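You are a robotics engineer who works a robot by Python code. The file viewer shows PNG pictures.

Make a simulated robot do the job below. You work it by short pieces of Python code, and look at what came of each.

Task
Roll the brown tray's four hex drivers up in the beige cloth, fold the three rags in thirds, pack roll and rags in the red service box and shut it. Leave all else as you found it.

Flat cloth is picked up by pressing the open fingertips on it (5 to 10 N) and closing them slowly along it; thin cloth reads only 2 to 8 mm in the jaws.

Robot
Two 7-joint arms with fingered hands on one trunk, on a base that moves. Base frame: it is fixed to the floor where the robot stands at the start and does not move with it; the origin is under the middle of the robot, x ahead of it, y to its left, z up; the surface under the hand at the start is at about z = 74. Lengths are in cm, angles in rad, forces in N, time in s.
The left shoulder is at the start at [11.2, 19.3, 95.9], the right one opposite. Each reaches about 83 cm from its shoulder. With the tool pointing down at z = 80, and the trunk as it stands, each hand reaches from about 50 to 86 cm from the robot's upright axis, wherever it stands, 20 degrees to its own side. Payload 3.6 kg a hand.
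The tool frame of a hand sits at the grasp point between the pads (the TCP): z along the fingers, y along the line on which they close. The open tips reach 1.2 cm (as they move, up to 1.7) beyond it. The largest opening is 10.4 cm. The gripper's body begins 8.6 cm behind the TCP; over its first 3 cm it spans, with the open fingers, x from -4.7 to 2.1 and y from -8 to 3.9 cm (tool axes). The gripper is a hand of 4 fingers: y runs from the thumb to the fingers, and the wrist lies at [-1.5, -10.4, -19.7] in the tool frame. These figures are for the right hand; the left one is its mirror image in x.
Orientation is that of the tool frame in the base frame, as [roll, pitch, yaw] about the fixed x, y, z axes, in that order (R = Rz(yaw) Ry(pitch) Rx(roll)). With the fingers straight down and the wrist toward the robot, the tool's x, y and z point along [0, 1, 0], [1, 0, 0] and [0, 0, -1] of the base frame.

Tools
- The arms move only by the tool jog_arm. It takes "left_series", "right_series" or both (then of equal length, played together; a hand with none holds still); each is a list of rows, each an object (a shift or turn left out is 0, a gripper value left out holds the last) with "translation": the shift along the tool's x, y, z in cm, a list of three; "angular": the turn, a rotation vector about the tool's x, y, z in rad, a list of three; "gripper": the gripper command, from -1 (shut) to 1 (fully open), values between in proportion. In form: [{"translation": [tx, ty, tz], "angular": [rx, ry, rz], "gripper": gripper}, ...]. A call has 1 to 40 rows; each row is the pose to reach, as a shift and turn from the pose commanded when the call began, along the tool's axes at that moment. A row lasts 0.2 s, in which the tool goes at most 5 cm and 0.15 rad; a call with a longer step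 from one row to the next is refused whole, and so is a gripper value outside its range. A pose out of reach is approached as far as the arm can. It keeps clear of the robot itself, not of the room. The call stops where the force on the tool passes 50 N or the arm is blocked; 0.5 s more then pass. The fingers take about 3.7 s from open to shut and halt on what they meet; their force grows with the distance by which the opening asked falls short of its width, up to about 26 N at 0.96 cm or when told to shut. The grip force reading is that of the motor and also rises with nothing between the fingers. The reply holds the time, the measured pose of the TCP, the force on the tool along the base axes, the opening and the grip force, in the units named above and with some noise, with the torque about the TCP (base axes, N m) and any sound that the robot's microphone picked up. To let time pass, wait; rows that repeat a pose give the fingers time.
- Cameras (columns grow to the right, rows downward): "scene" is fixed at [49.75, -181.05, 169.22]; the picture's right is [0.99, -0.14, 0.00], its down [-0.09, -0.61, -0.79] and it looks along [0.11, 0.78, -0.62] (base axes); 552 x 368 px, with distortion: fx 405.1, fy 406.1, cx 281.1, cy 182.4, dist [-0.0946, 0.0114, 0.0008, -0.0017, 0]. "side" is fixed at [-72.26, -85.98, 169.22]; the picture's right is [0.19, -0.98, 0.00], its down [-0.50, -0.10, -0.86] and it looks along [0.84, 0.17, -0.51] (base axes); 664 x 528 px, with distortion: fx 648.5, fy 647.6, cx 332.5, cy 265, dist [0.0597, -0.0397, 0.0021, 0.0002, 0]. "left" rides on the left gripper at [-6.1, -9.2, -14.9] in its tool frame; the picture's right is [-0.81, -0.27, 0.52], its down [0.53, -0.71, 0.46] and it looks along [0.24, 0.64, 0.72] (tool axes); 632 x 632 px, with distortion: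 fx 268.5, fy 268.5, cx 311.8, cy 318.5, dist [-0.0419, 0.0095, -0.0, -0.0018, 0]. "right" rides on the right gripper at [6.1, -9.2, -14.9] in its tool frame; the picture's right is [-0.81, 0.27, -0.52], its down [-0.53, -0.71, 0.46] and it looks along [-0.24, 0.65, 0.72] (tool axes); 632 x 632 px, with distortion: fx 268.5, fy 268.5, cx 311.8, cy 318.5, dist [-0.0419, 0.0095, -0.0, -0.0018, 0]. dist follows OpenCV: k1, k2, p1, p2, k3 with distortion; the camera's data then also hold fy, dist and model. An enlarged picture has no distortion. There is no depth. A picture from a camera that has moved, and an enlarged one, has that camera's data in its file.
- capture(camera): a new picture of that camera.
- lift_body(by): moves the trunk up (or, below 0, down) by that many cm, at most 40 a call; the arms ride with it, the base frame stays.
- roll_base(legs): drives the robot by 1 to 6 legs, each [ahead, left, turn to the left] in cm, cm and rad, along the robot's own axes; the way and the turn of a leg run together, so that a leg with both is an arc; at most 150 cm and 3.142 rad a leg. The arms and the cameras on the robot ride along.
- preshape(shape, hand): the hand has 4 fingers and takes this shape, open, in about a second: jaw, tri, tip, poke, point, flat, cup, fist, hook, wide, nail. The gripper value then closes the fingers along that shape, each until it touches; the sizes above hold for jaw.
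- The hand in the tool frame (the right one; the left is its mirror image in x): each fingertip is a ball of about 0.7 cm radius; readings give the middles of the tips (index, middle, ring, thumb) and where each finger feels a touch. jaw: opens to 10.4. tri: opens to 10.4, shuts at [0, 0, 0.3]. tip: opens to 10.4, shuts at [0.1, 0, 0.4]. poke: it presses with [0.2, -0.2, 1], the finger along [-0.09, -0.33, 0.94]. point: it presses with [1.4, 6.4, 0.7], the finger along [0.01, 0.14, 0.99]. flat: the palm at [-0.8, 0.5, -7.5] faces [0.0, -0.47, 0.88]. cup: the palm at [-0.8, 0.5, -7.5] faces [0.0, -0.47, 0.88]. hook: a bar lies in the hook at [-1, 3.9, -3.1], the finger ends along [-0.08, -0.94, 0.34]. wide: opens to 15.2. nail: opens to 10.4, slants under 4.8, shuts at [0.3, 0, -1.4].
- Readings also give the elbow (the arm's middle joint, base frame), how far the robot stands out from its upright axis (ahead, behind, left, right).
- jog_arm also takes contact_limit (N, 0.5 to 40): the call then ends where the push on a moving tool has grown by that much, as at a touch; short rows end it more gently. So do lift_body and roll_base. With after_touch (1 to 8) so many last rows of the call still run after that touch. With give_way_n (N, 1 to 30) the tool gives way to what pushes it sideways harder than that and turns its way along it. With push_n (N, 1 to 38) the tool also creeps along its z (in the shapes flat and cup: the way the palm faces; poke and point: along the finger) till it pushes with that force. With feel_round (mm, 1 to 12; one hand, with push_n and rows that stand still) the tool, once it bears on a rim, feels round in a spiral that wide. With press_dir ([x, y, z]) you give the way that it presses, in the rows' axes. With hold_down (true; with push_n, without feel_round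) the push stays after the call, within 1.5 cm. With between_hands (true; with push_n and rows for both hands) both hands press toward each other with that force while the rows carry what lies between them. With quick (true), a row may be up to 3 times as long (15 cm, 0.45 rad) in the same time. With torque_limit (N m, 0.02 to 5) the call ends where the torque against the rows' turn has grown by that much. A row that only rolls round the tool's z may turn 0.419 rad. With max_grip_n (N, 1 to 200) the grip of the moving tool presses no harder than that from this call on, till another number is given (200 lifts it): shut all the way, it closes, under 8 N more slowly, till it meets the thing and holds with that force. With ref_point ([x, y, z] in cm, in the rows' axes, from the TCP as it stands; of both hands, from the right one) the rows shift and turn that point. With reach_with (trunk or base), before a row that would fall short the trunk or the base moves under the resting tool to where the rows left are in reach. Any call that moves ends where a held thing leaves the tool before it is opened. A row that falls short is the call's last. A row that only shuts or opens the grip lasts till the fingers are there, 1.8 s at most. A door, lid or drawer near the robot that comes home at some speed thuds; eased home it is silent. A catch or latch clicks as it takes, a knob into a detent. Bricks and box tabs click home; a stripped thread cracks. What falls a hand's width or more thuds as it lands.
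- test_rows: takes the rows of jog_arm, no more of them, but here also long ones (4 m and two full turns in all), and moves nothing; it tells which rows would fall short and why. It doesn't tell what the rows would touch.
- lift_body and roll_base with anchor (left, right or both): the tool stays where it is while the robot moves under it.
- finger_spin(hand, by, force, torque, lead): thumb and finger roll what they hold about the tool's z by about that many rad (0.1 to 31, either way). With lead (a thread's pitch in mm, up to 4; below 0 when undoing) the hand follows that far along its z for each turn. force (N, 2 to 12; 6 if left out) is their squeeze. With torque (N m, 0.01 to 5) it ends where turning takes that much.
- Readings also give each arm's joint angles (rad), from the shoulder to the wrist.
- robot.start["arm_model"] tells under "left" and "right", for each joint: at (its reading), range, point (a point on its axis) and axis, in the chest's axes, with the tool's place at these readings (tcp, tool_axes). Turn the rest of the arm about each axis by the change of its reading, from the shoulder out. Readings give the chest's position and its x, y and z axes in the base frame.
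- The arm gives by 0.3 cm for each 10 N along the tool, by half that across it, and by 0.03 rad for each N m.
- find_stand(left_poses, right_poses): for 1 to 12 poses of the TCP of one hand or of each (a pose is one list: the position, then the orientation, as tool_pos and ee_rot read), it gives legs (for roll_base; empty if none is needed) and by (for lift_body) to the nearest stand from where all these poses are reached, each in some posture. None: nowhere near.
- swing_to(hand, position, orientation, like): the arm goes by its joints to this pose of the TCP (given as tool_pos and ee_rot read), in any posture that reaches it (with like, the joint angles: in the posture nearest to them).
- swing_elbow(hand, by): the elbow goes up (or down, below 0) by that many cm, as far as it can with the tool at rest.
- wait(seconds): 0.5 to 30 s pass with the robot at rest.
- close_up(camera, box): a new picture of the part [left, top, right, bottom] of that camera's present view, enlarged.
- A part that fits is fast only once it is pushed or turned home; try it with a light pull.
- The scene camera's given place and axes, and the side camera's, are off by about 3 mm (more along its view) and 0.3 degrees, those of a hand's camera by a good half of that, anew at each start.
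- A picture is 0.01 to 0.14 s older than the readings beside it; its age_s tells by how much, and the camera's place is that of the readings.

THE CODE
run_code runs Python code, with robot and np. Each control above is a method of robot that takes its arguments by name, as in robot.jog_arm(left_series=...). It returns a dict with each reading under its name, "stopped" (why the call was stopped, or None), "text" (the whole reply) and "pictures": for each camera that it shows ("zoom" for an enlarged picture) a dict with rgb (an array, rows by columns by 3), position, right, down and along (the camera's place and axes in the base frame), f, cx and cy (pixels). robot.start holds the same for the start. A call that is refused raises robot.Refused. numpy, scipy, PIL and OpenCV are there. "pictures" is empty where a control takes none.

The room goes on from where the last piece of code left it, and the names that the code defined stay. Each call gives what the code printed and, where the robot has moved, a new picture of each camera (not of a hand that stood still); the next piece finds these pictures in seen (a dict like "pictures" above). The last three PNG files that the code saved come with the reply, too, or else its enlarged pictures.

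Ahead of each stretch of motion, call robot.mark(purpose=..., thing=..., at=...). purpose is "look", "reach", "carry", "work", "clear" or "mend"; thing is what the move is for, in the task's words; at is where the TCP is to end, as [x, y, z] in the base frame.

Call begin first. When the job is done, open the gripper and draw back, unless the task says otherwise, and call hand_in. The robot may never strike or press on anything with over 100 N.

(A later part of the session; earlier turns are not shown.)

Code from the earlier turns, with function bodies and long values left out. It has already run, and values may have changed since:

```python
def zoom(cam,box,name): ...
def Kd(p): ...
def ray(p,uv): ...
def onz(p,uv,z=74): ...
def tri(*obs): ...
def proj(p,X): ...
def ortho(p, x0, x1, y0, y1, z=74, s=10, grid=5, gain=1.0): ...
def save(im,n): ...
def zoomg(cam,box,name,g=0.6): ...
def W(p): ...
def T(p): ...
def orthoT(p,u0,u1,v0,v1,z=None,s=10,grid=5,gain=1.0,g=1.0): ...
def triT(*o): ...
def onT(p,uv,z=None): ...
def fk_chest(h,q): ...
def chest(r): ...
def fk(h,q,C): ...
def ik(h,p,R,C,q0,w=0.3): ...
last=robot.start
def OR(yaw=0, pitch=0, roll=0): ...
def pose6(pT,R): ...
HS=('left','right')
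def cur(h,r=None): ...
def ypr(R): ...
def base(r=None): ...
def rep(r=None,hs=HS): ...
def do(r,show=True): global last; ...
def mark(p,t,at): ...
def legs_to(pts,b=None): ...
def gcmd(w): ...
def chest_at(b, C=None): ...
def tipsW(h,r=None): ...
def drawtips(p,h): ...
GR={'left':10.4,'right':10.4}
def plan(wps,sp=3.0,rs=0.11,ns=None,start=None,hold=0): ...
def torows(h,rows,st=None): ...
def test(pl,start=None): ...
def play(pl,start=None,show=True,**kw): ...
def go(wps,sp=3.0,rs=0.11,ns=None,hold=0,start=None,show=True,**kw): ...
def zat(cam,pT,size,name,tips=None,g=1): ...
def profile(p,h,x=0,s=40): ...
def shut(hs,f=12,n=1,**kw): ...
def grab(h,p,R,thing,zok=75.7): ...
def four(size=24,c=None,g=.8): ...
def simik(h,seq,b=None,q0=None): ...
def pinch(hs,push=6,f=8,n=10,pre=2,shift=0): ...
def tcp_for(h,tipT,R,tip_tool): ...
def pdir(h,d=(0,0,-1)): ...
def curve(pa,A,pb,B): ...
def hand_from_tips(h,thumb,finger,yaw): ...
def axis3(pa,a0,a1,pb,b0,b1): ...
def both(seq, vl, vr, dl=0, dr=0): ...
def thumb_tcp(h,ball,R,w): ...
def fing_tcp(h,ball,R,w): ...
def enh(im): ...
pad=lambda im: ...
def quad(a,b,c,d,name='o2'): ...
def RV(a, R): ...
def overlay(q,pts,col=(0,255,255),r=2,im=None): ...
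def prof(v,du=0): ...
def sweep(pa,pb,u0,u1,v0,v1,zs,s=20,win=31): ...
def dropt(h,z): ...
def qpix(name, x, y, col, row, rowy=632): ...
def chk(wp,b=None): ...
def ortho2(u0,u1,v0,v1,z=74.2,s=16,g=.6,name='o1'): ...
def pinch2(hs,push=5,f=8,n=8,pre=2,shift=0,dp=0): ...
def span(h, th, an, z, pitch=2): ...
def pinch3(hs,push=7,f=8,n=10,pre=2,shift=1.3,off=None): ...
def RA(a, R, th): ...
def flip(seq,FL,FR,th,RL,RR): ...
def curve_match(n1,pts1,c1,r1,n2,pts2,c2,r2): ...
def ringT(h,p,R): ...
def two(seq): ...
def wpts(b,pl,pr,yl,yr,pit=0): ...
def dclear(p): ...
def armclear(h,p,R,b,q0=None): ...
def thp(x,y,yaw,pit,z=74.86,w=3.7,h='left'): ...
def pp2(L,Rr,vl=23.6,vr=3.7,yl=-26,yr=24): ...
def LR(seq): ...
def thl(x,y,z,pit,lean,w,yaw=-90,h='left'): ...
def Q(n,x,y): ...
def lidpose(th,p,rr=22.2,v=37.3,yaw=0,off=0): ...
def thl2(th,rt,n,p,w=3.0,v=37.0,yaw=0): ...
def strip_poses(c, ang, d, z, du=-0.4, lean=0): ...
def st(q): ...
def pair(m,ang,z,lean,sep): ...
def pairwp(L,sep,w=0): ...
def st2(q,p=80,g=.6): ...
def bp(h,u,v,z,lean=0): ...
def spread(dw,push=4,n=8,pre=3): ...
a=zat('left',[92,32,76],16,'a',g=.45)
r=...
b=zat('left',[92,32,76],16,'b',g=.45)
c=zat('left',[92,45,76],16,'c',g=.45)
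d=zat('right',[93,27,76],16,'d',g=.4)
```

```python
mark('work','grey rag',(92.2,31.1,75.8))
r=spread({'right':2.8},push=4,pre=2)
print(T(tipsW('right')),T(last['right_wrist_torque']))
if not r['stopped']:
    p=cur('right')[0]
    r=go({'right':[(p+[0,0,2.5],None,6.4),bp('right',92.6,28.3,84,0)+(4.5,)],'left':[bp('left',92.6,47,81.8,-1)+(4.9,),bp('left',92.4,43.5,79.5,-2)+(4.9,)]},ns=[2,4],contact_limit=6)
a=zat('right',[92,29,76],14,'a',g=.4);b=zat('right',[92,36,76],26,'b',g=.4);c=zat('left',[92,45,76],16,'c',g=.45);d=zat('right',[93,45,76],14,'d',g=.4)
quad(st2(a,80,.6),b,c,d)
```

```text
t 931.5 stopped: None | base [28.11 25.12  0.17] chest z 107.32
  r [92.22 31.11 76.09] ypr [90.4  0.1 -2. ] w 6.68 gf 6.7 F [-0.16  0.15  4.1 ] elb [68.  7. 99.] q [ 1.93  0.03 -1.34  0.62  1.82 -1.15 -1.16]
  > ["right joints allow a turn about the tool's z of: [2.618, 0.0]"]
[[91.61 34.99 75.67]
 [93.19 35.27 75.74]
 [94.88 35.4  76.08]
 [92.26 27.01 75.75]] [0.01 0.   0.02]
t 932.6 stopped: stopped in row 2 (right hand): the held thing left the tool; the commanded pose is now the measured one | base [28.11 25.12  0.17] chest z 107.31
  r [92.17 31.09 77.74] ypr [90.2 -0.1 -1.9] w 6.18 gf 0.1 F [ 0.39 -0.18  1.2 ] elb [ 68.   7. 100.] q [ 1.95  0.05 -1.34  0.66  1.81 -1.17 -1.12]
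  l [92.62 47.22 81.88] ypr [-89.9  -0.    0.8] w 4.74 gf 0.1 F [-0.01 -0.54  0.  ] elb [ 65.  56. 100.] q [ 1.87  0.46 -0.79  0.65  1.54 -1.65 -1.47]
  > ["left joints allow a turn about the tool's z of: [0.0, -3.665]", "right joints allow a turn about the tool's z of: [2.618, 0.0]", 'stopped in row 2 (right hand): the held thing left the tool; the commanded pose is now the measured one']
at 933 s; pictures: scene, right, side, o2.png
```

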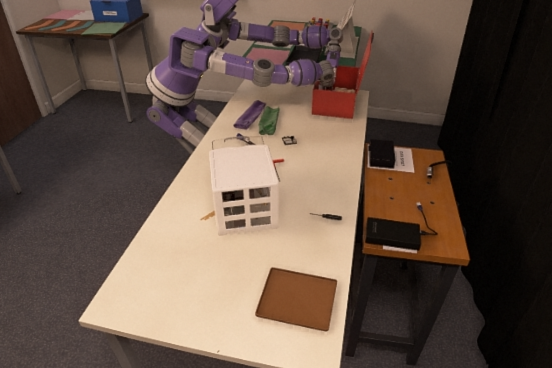

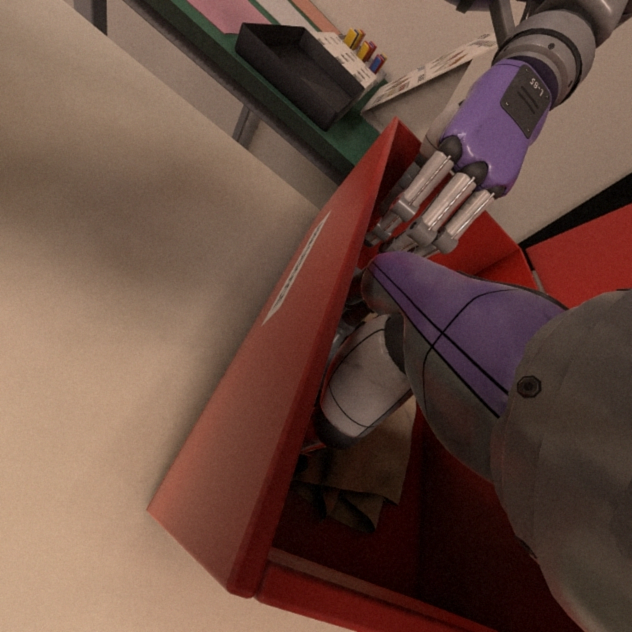

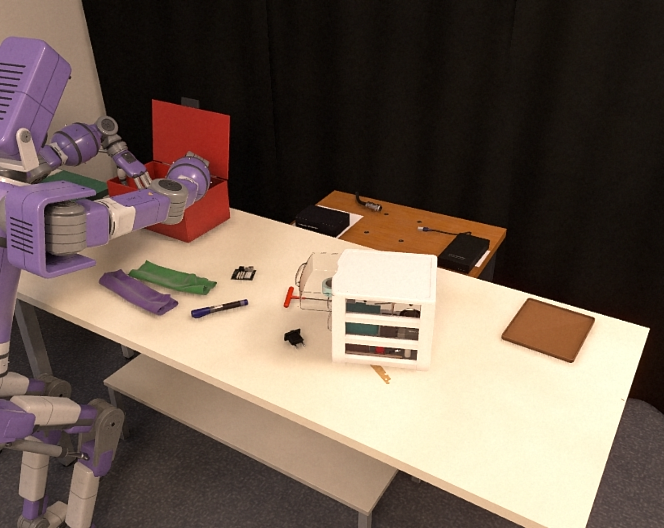

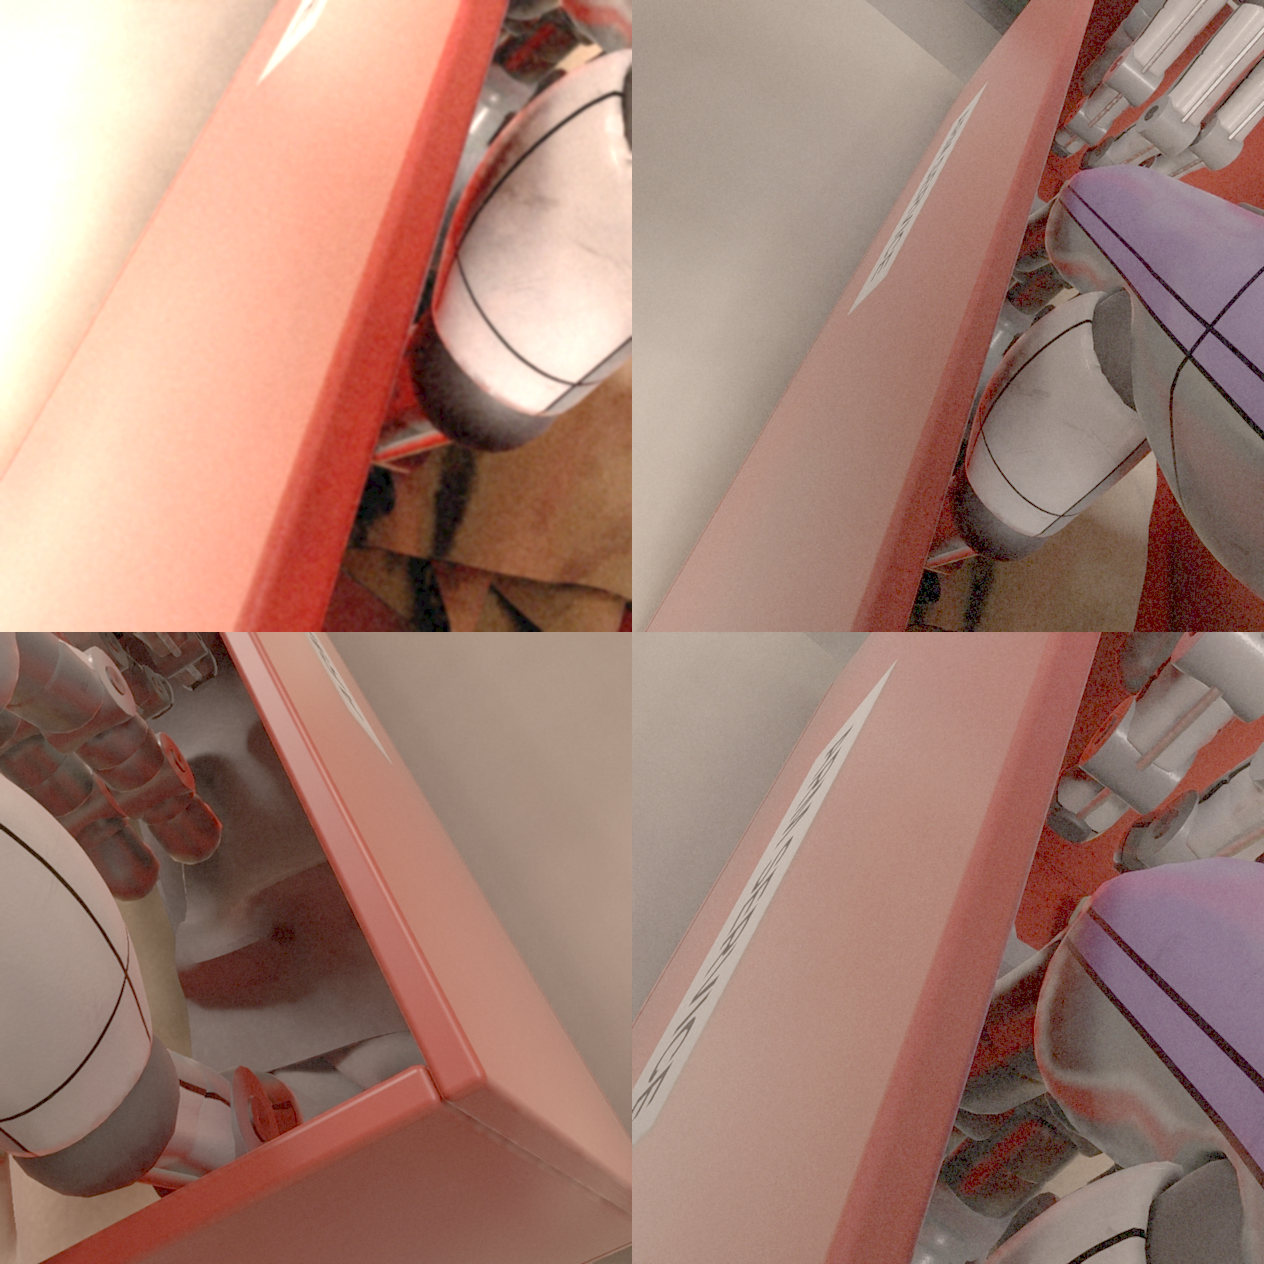

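```python
GR['right']=6.2
mark('clear','grey rag',(93,28.5,90))
r=go({'right':[bp('right',92.4,30.5,81,-1)+(6.0,),bp('right',93,28.5,90,2)+(4.3,)]},ns=[2,4])
a=zat('right',[92,29,76],14,'a',g=.4);b=zat('right',[92,36,76],26,'b',g=.4);c=zat('left',[92,45,76],16,'c',g=.45);d=zat('left',[93,30,76],14,'d',g=.4)
quad(st2(a,70,.6),b,c,st2(d,70,.6))
```

```text
t 934.2 stopped: None | base [28.11 25.12  0.17] chest z 107.31
  r [92.99 28.51 89.99] ypr [90.3 -0.1  1.7] w 4.25 gf 0.0 F [ 0.11 -0.6   1.2 ] elb [ 68.   8. 106.] q [ 2.15  0.03 -1.23  0.52  1.85 -1.44 -1.09]
  > ["right joints allow a turn about the tool's z of: [2.618, 0.0]"]
at 934 s; pictures: scene, right, side, o2.png
```

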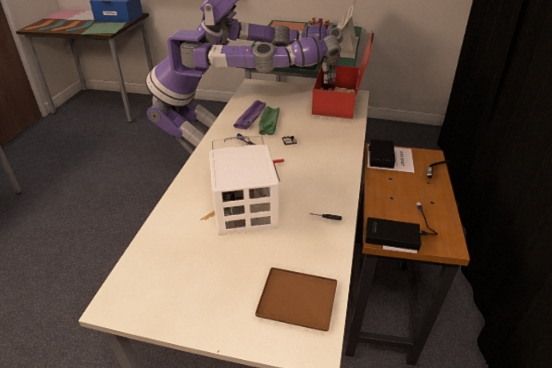

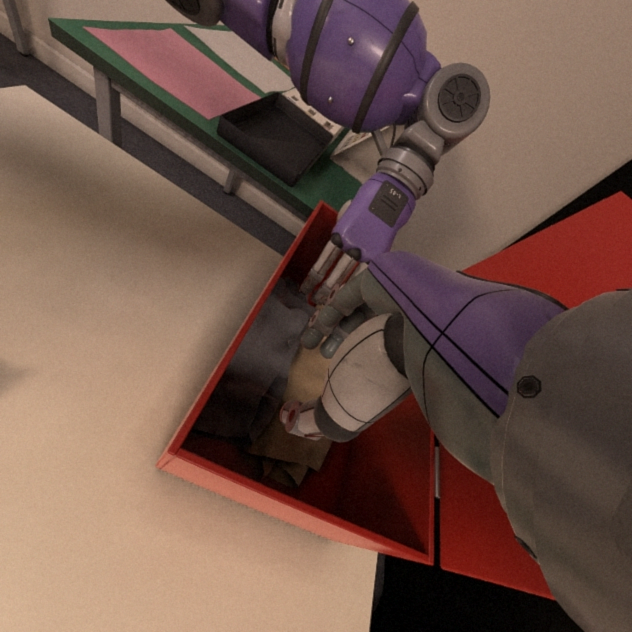

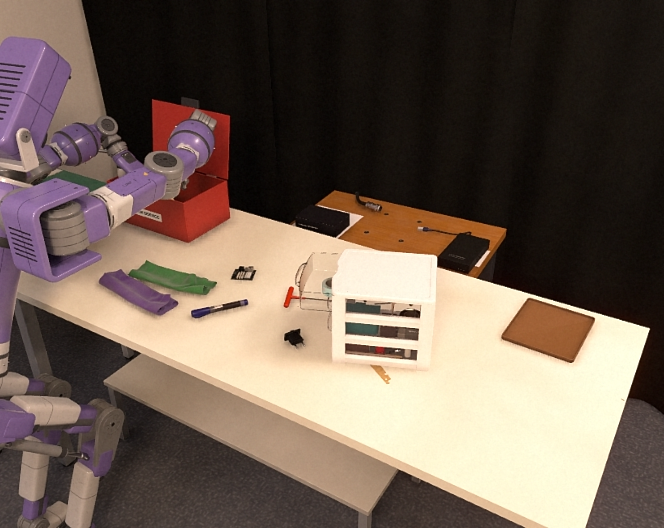

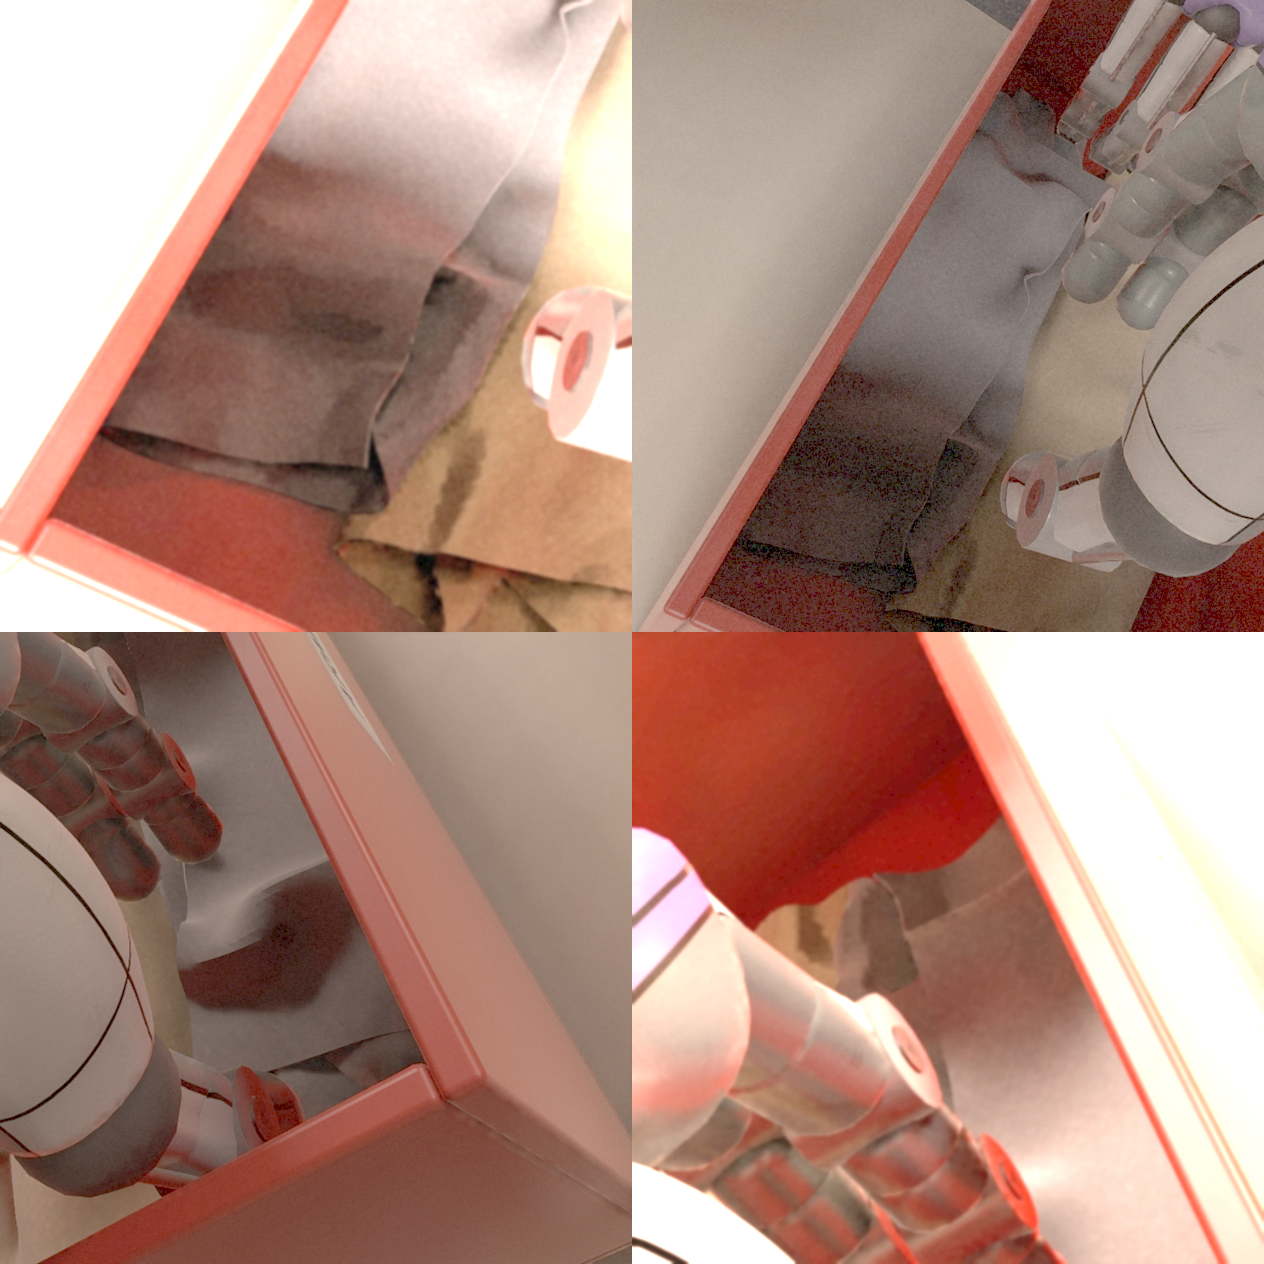

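```python
def touch(h): return [l for l in last['text'].split('\n') if h+'_touch' in l]
GR['left']=4.8
mark('work','grey rag',(92.2,43.8,76))
r=go({'left':[bp('left',92.3,43.3,79.3,-1.5)+(4.8,),bp('left',92.2,42.7,76.6,-2)+(4.8,)]},ns=[3,3],contact_limit=4)
print(touch('left'),T(tipsW('left')))
if abs(T(last['left_ft_force'])[1])<3:
    r=spread({'left':2.1},push=4,pre=3,n=7)
    print(touch('left'),T(tipsW('left')),T(last['left_wrist_torque']))
a=zat('right',[92,46,76],12,'a',g=.4);save(a['im'],'o2')
```

```text
t 937.6 stopped: None | base [28.11 25.12  0.17] chest z 107.31
  l [92.17 42.66 76.64] ypr [-89.9   0.2   1.9] w 4.74 gf 0.3 F [-0.08 -0.35  0.8 ] elb [64. 55. 96.] q [ 1.74  0.43 -0.78  0.79  1.51 -1.53 -1.41]
  > ["left joints allow a turn about the tool's z of: [0.175, -2.793]"]
[] [[91.59 39.52 76.21]
 [93.29 39.49 76.38]
 [94.87 39.5  76.72]
 [92.26 45.86 76.31]]
t 940.1 stopped: None | base [28.11 25.12  0.17] chest z 107.31
  l [92.27 43.72 76.05] ypr [-90.1   0.2   2. ] w 6.85 gf 0.0 F [-0.53 -1.16  3.6 ] elb [64. 55. 96.] q [ 1.74  0.43 -0.77  0.74  1.51 -1.53 -1.46]
  > ["left joints allow a turn about the tool's z of: [0.175, -2.793]"]
[] [[91.71 39.55 75.81]
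 [93.35 39.59 75.73]
 [95.14 39.39 76.18]
 [92.29 48.11 75.87]] [ 0.15 -0.04 -0.01]
at 940 s; pictures: scene, left, side, o2.png
```

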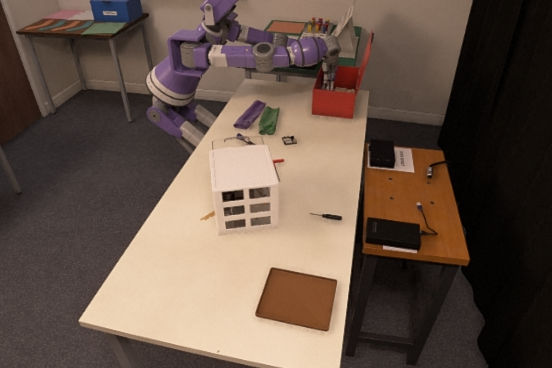

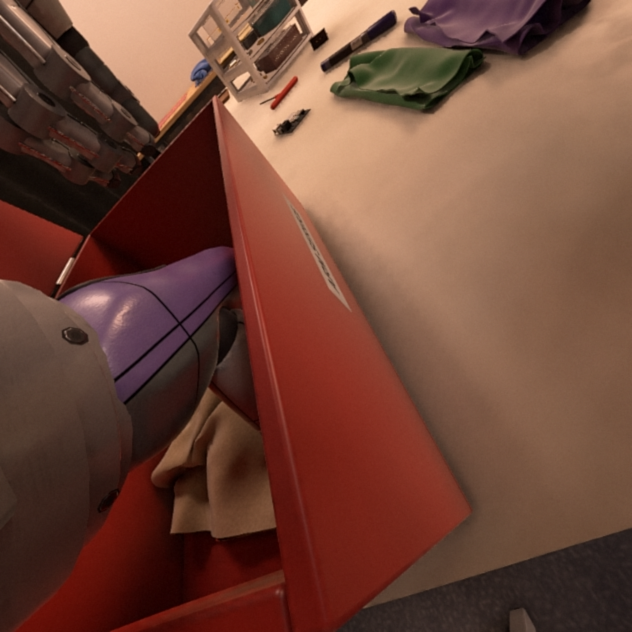

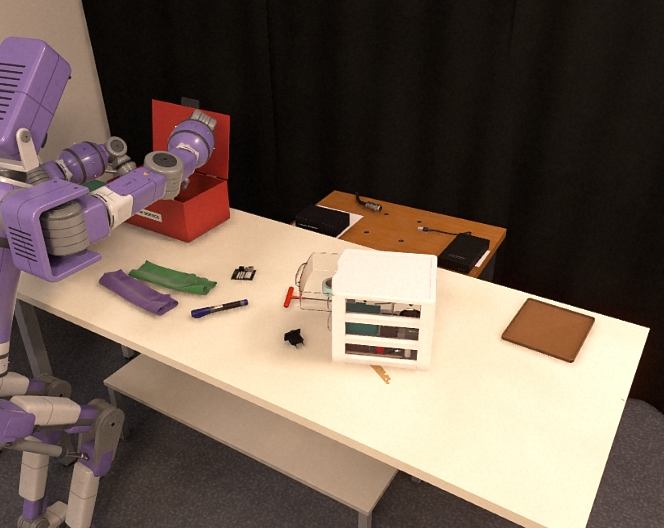

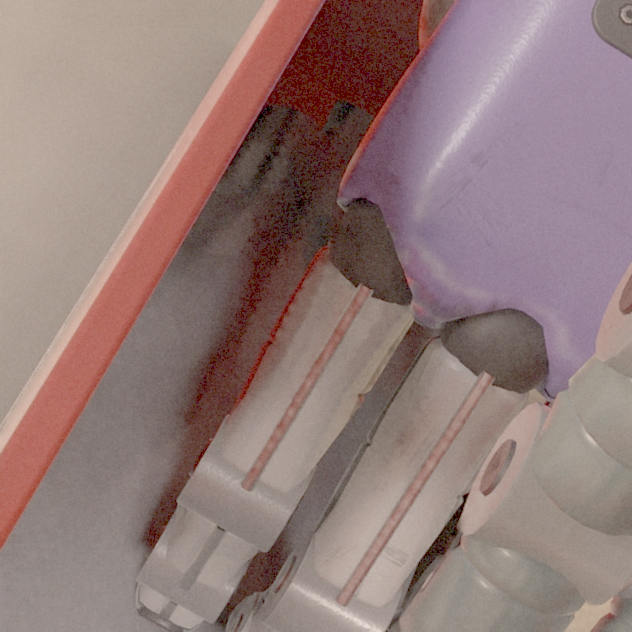

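```python
mark('clear','grey rag',(91.5,43.5,92))
p=cur('left')[0]
r=go({'left':[(p+[0,0,3],None,6.9),bp('left',91.5,43.5,92,0)+(4.3,)],'right':[bp('right',93,28.5,90.3,2)+(4.3,),bp('right',92.3,27.5,92,2)+(4.3,)]},ns=[2,5])
a=zat('right',[92,46,76],12,'a',g=.5);b=zat('right',[92,37,76],26,'b',g=.45)
save(np.hstack([a['im'],b['im']]),'o2')
save(orthoT(robot.capture(camera='right')['pictures']['right'],86,108,21,54,75.6,26,2,g=.45),'o1')
```

```text
t 942.1 stopped: None | base [28.11 25.12  0.17] chest z 107.31
  l [91.4  43.51 91.85] ypr [-90.1  -0.3   0.1] w 4.54 gf 5.4 F [ 0.47 -0.68 -0.2 ] elb [ 66.  56. 102.] q [ 1.97  0.45 -0.71  0.85  1.52 -1.79 -1.2 ]
  r [92.31 27.44 92.04] ypr [89.7  0.2  2.3] w 4.33 gf 0.1 F [0.41 0.05 1.3 ] elb [ 68.   5. 107.] q [ 2.16  0.1  -1.21  0.64  1.85 -1.46 -1.01]
  > ["left joints allow a turn about the tool's z of: [0.175, -3.665]", "right joints allow a turn about the tool's z of: [2.618, 0.0]"]
at 942 s; pictures: scene, right, left, side, o2.png, o1.png
```

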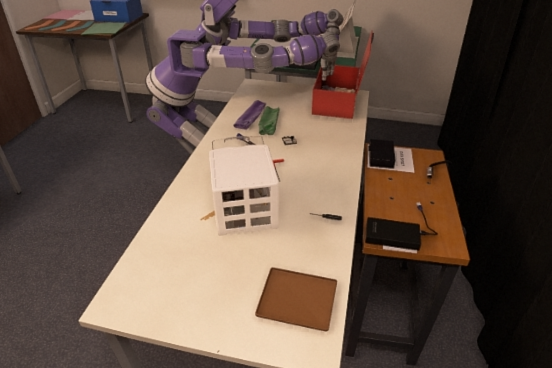

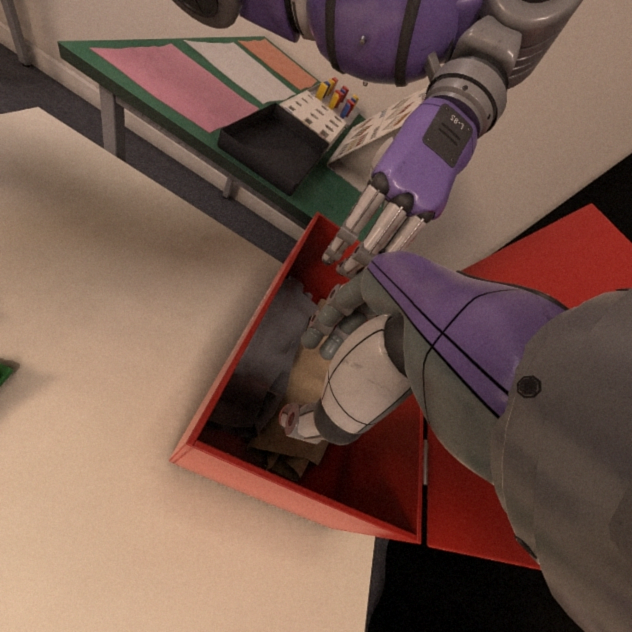

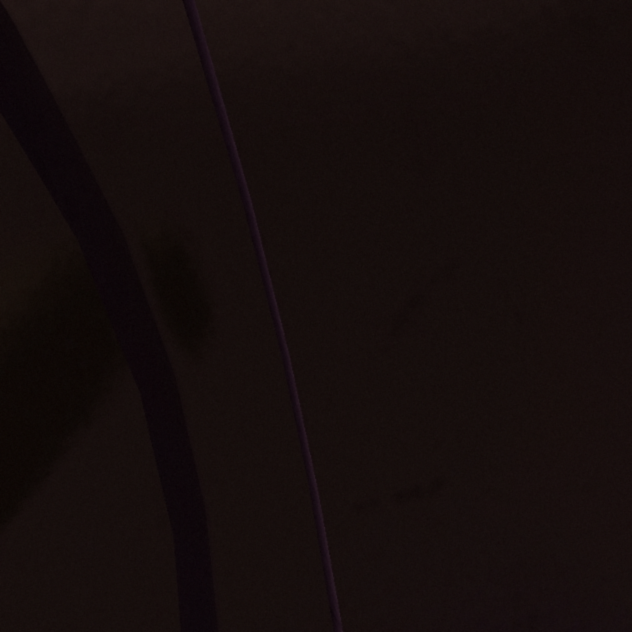

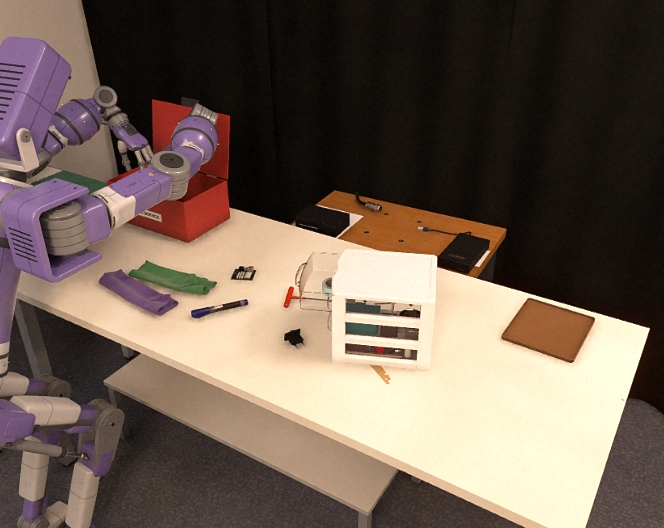

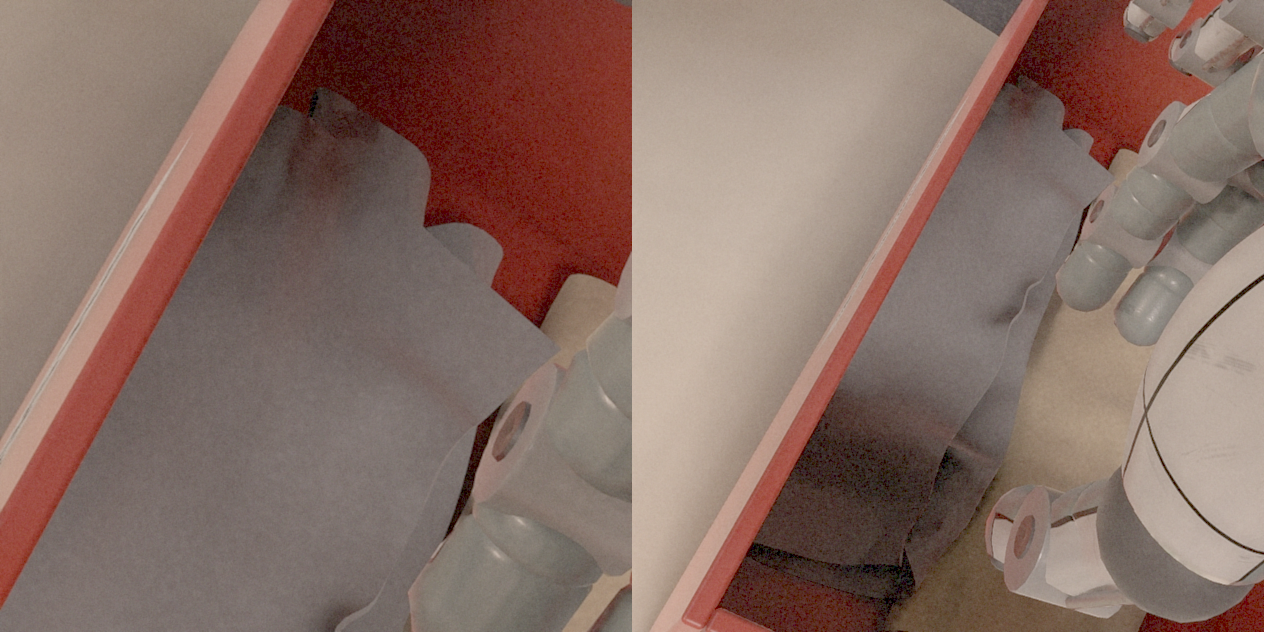

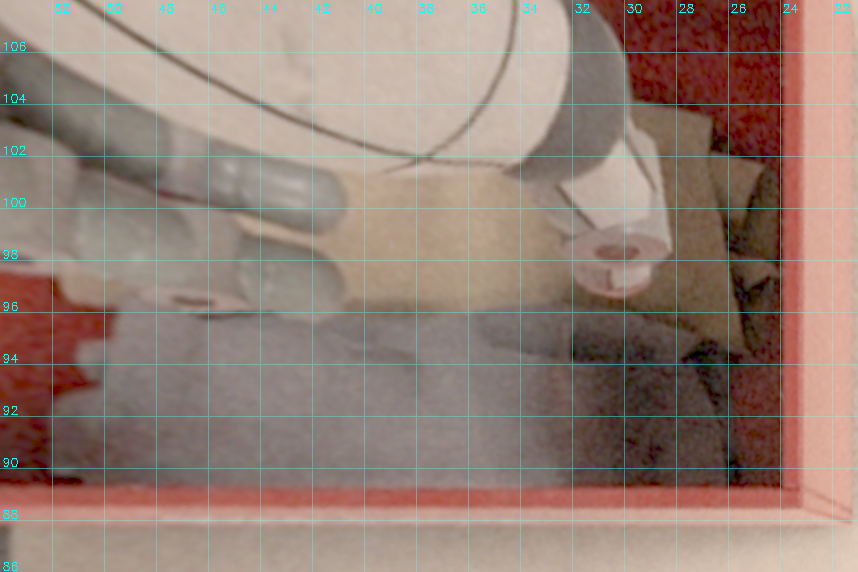

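```python
cg=(68.95,10.65);ang=95
P=strip_poses(cg,ang,7.5,80.5,lean=4)
M=pair((80,25),92,91,3,15.6)
wp={h:[M[h]+(4.3,),P[h]+(4.3,)] for h in HS}
chk(wp);print(armclear('right',*P['right'],base()))
mark('reach','green rag',P['left'][0])
r=go(wp,sp=3.5)
def lookpin(cl,cr,cm):
    a=zat('left',cl,18,'a',g=.6); b=zat('right',cr,18,'b',g=.6); c=zat('scene',cm,24,'c',g=.7); d=zat('side',cm,30,'d',g=.7)
    for q in (a,b,c,d):
        q['im']=overlay(q,np.vstack([dropt(h,75.6) for h in HS]),r=3)
    quad(a,b,c,d)
lookpin([68,18,75.5],[69.5,3,75.5],[69,10,76])
ortho2(58,80,-5,26,75.6,20,.6)
```

```text
l [79.73 32.8  91.  ] [-88.  -0.  -3.] q [ 1.7   0.54 -0.69  1.64  1.59 -1.68 -0.57] err 0.0 0.00 elb [63. 59. 95.] wr [ 82.  43. 111.]
  l [67.9  18.09 80.5 ] [-85.  -0.  -4.] q [ 1.41  0.34 -0.92  2.02  1.17 -1.49 -0.15] err 0.0 0.00 elb [60. 52. 87.] wr [ 70.  29. 100.]
  r [80.27 17.2  91.  ] [92. -0.  3.] q [ 2.01  0.69 -1.18  1.58  1.91 -1.4  -0.71] err 0.0 0.00 elb [ 63. -12. 103.] wr [ 83.   7. 111.]
  r [69.21  3.14 80.5 ] [95. -0.  4.] q [ 1.74  1.25 -1.25  1.95  2.   -1.24 -1.06] err 0.0 0.00 elb [ 49. -23. 102.] wr [ 73.  -7. 100.]
(np.float64(18.2), np.float64(0.0), array([ 1.81,  1.25, -1.33,  1.95,  2.02, -1.22, -1.07]), array([ 49., -23., 102.]), array([ 37.,   6., 106.]))
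t 945.2 stopped: None | base [28.11 25.12  0.17] chest z 107.31
  l [68.02 17.91 80.66] ypr [-84.9   0.2  -4.1] w 4.34 gf 0.0 F [-0.42 -0.58  0.2 ] elb [61. 53. 88.] q [ 1.47  0.37 -0.97  2.02  1.2  -1.43 -0.12]
  r [69.2   3.19 80.49] ypr [95.1  0.2  3.7] w 4.33 gf 0.1 F [ 0.33 -0.31  1.2 ] elb [ 49. -23. 101.] q [ 1.71  1.25 -1.21  1.96  1.99 -1.24 -1.06]
  > ["left joints allow a turn about the tool's z of: [3.142, -2.793]", "right joints allow a turn about the tool's z of: [1.571, -2.618]"]
at 945 s; pictures: scene, right, left, side, o2.png, o1.png
```

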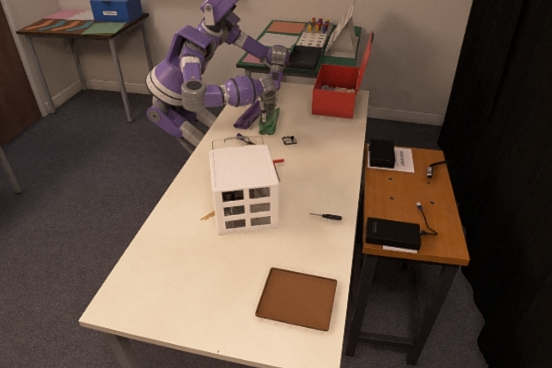

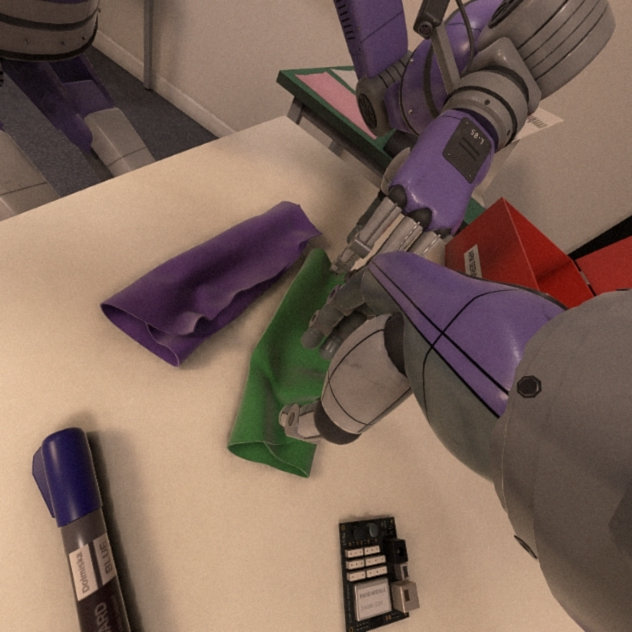

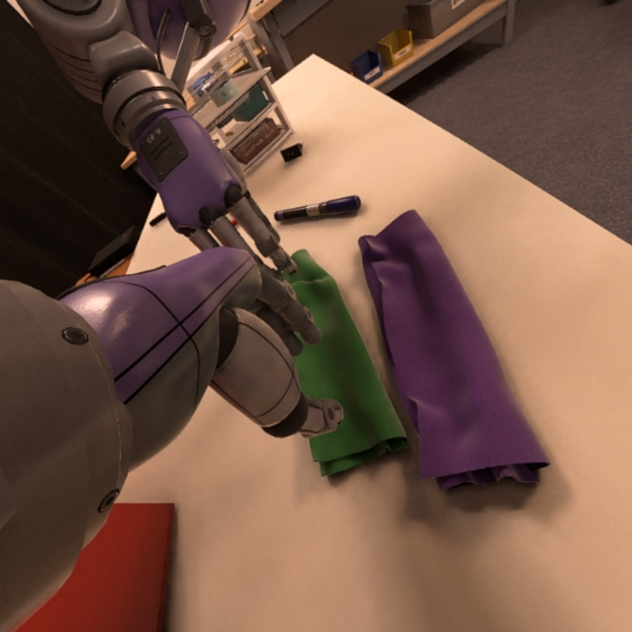

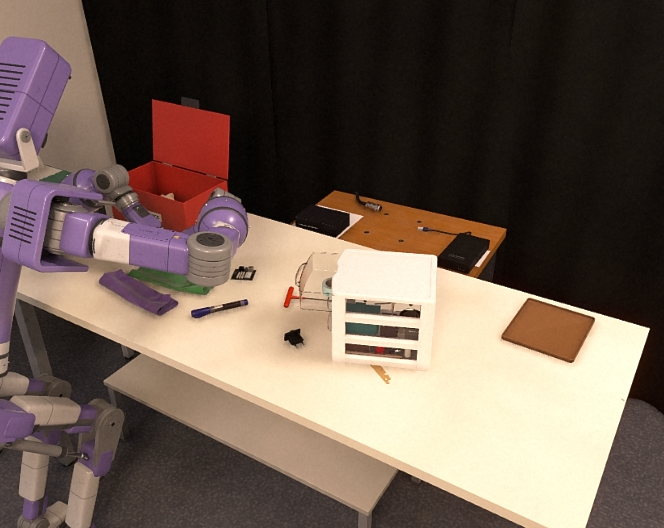

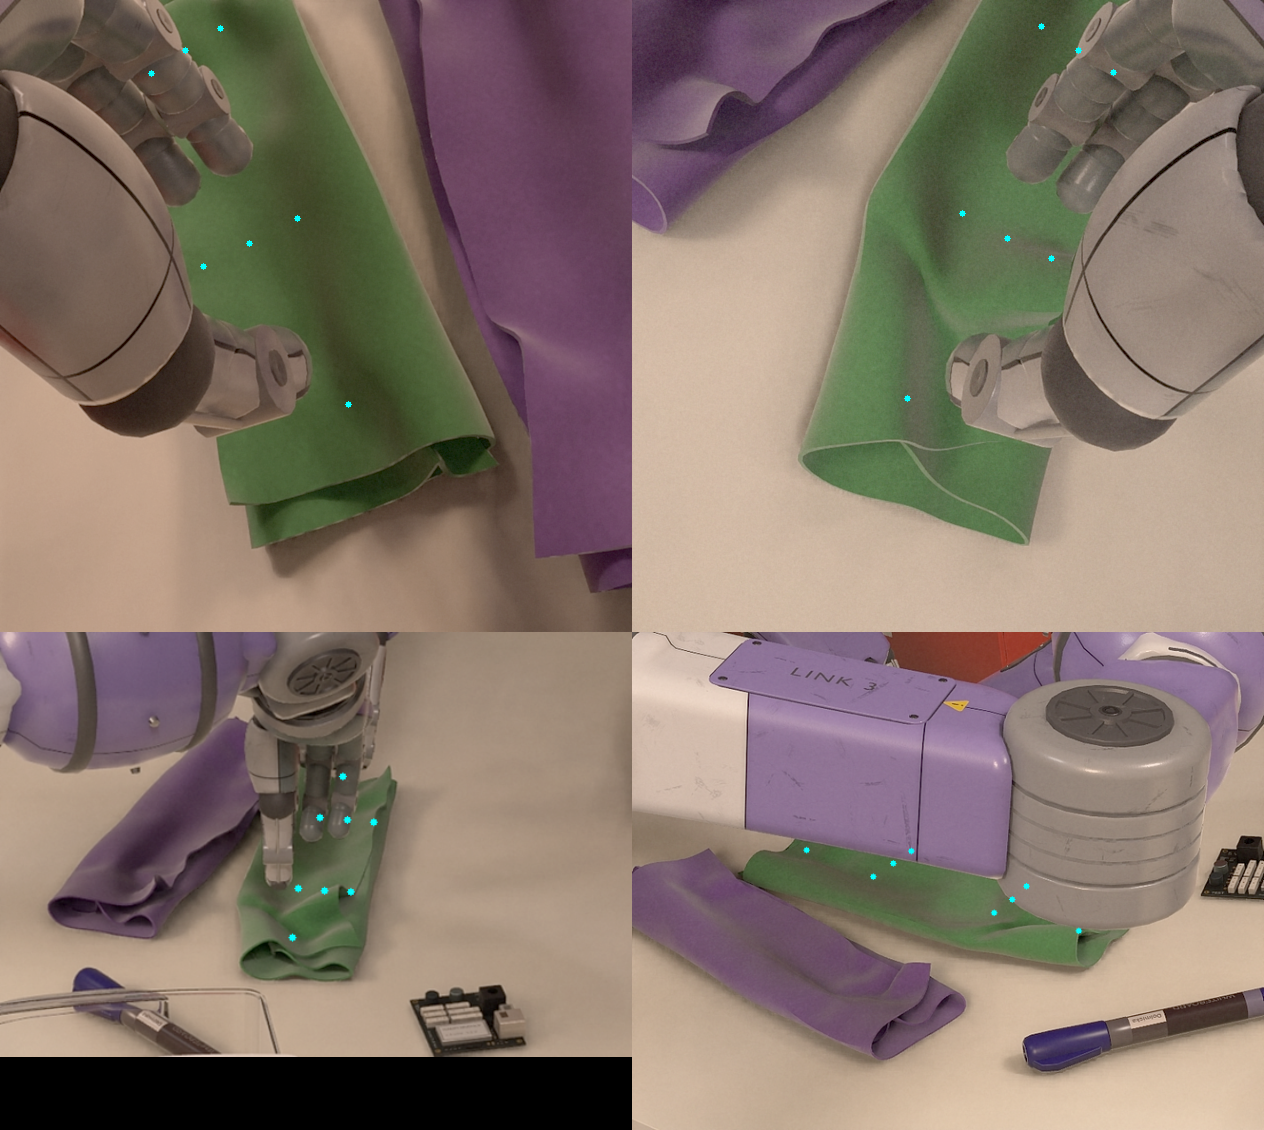

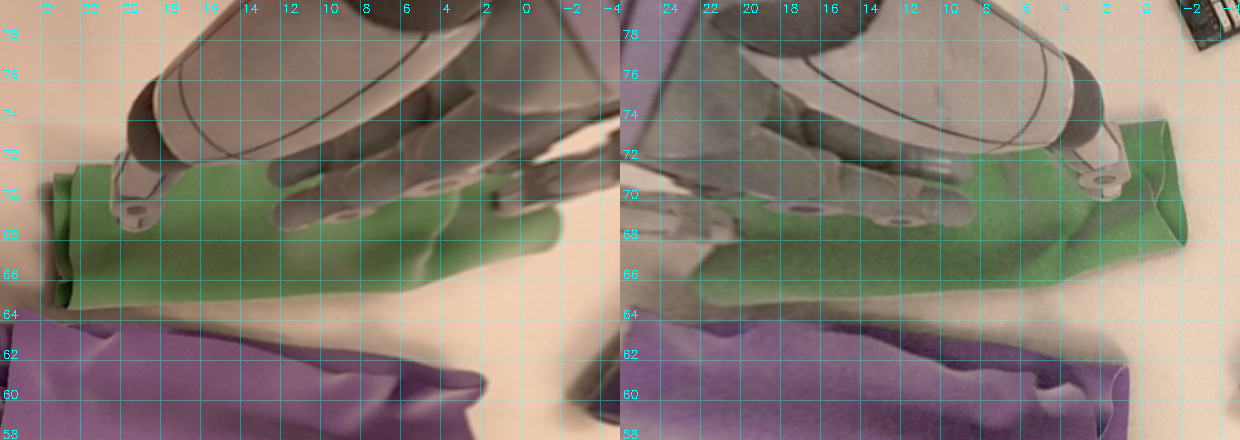

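```python
PL=strip_poses(cg,ang,7.7,75.9,du=-.2,lean=4)['left'];PR=strip_poses(cg,ang,7.45,75.9,du=.3,lean=4)['right']
print(PL[0],PR[0])
mark('reach','green rag',PL[0])
r=go({'left':[PL+(4.3,)],'right':[PR+(4.3,)]},sp=1.6)
if not r['stopped']:
    r=pinch3(HS,push=7,n=10,shift=1.85)
    if not r['stopped']:
        mark('carry','green rag',cur('left')[0]+[0,0,5])
        r=go({h:[(cur(h)[0]+[0,0,.6],None,0),(cur(h)[0]+[0,0,5],None,0)] for h in HS},ns=[2,4],max_grip_n=12)
    a=zat('left',[68,16,78],20,'a',g=.6); b=zat('right',[69.5,5,78],20,'b',g=.6);c=zat('scene',[69,8,78],20,'c',g=.7);d=zat('side',[69,8,78],28,'d',g=.7)
    quad(a,b,c,d)
```

```text
[68.08 18.3  75.9 ] [69.9   3.25 75.9 ]
t 946.6 stopped: None | base [28.11 25.12  0.17] chest z 107.34
  l [68.04 18.34 75.86] ypr [-85.    0.1  -4.2] w 4.34 gf 0.0 F [-0.25 -0.2   0.4 ] elb [59. 54. 86.] q [ 1.38  0.4  -1.01  1.98  1.14 -1.35 -0.21]
  r [69.91  3.23 75.89] ypr [95.1  0.1  4.3] w 4.33 gf 0.0 F [ 0.3  -0.53  1.2 ] elb [ 50. -22. 100.] q [ 1.67  1.2  -1.29  1.88  1.96 -1.17 -1.13]
  > ["left joints allow a turn about the tool's z of: [2.967, -1.396]", "right joints allow a turn about the tool's z of: [3.316, -2.443]"]
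t 949.8 stopped: None | base [28.11 25.12  0.17] chest z 107.34
  l [68.23 16.54 75.24] ypr [-84.8   0.1  -3.9] w 1.34 gf 7.6 F [-0.11  0.6   7.7 ] elb [59. 52. 86.] q [ 1.38  0.35 -1.04  1.93  1.1  -1.33 -0.2 ]
  r [69.68  5.1  75.28] ypr [95.1  0.2  4. ] w 1.2 gf 7.5 F [-0.02 -0.22  8.4 ] elb [ 50. -22.  99.] q [ 1.65  1.17 -1.3   1.9   1.92 -1.14 -1.09]
  > ["left joints allow a turn about the tool's z of: [2.967, -1.396]", "right joints allow a turn about the tool's z of: [3.142, -2.618]"]
t 951.8 stopped: None | base [28.11 25.12  0.17] chest z 107.33
  l [68.14 16.5  79.89] ypr [-84.8  -0.1  -4.1] w 0.67 gf 11.7 F [-0.39 -0.68  0.2 ] elb [61. 52. 88.] q [ 1.46  0.33 -0.99  1.98  1.17 -1.43 -0.12]
  r [69.72  5.07 80.  ] ypr [95.1  0.1  4.3] w 0.95 gf 11.7 F [ 0.1  -0.28  1.  ] elb [ 50. -22. 101.] q [ 1.72  1.19 -1.23  1.95  1.96 -1.23 -1.01]
  > ["left joints allow a turn about the tool's z of: [2.967, -2.618]", "right joints allow a turn about the tool's z of: [3.142, -2.618]"]
at 952 s; pictures: scene, right, left, side, o2.png
```

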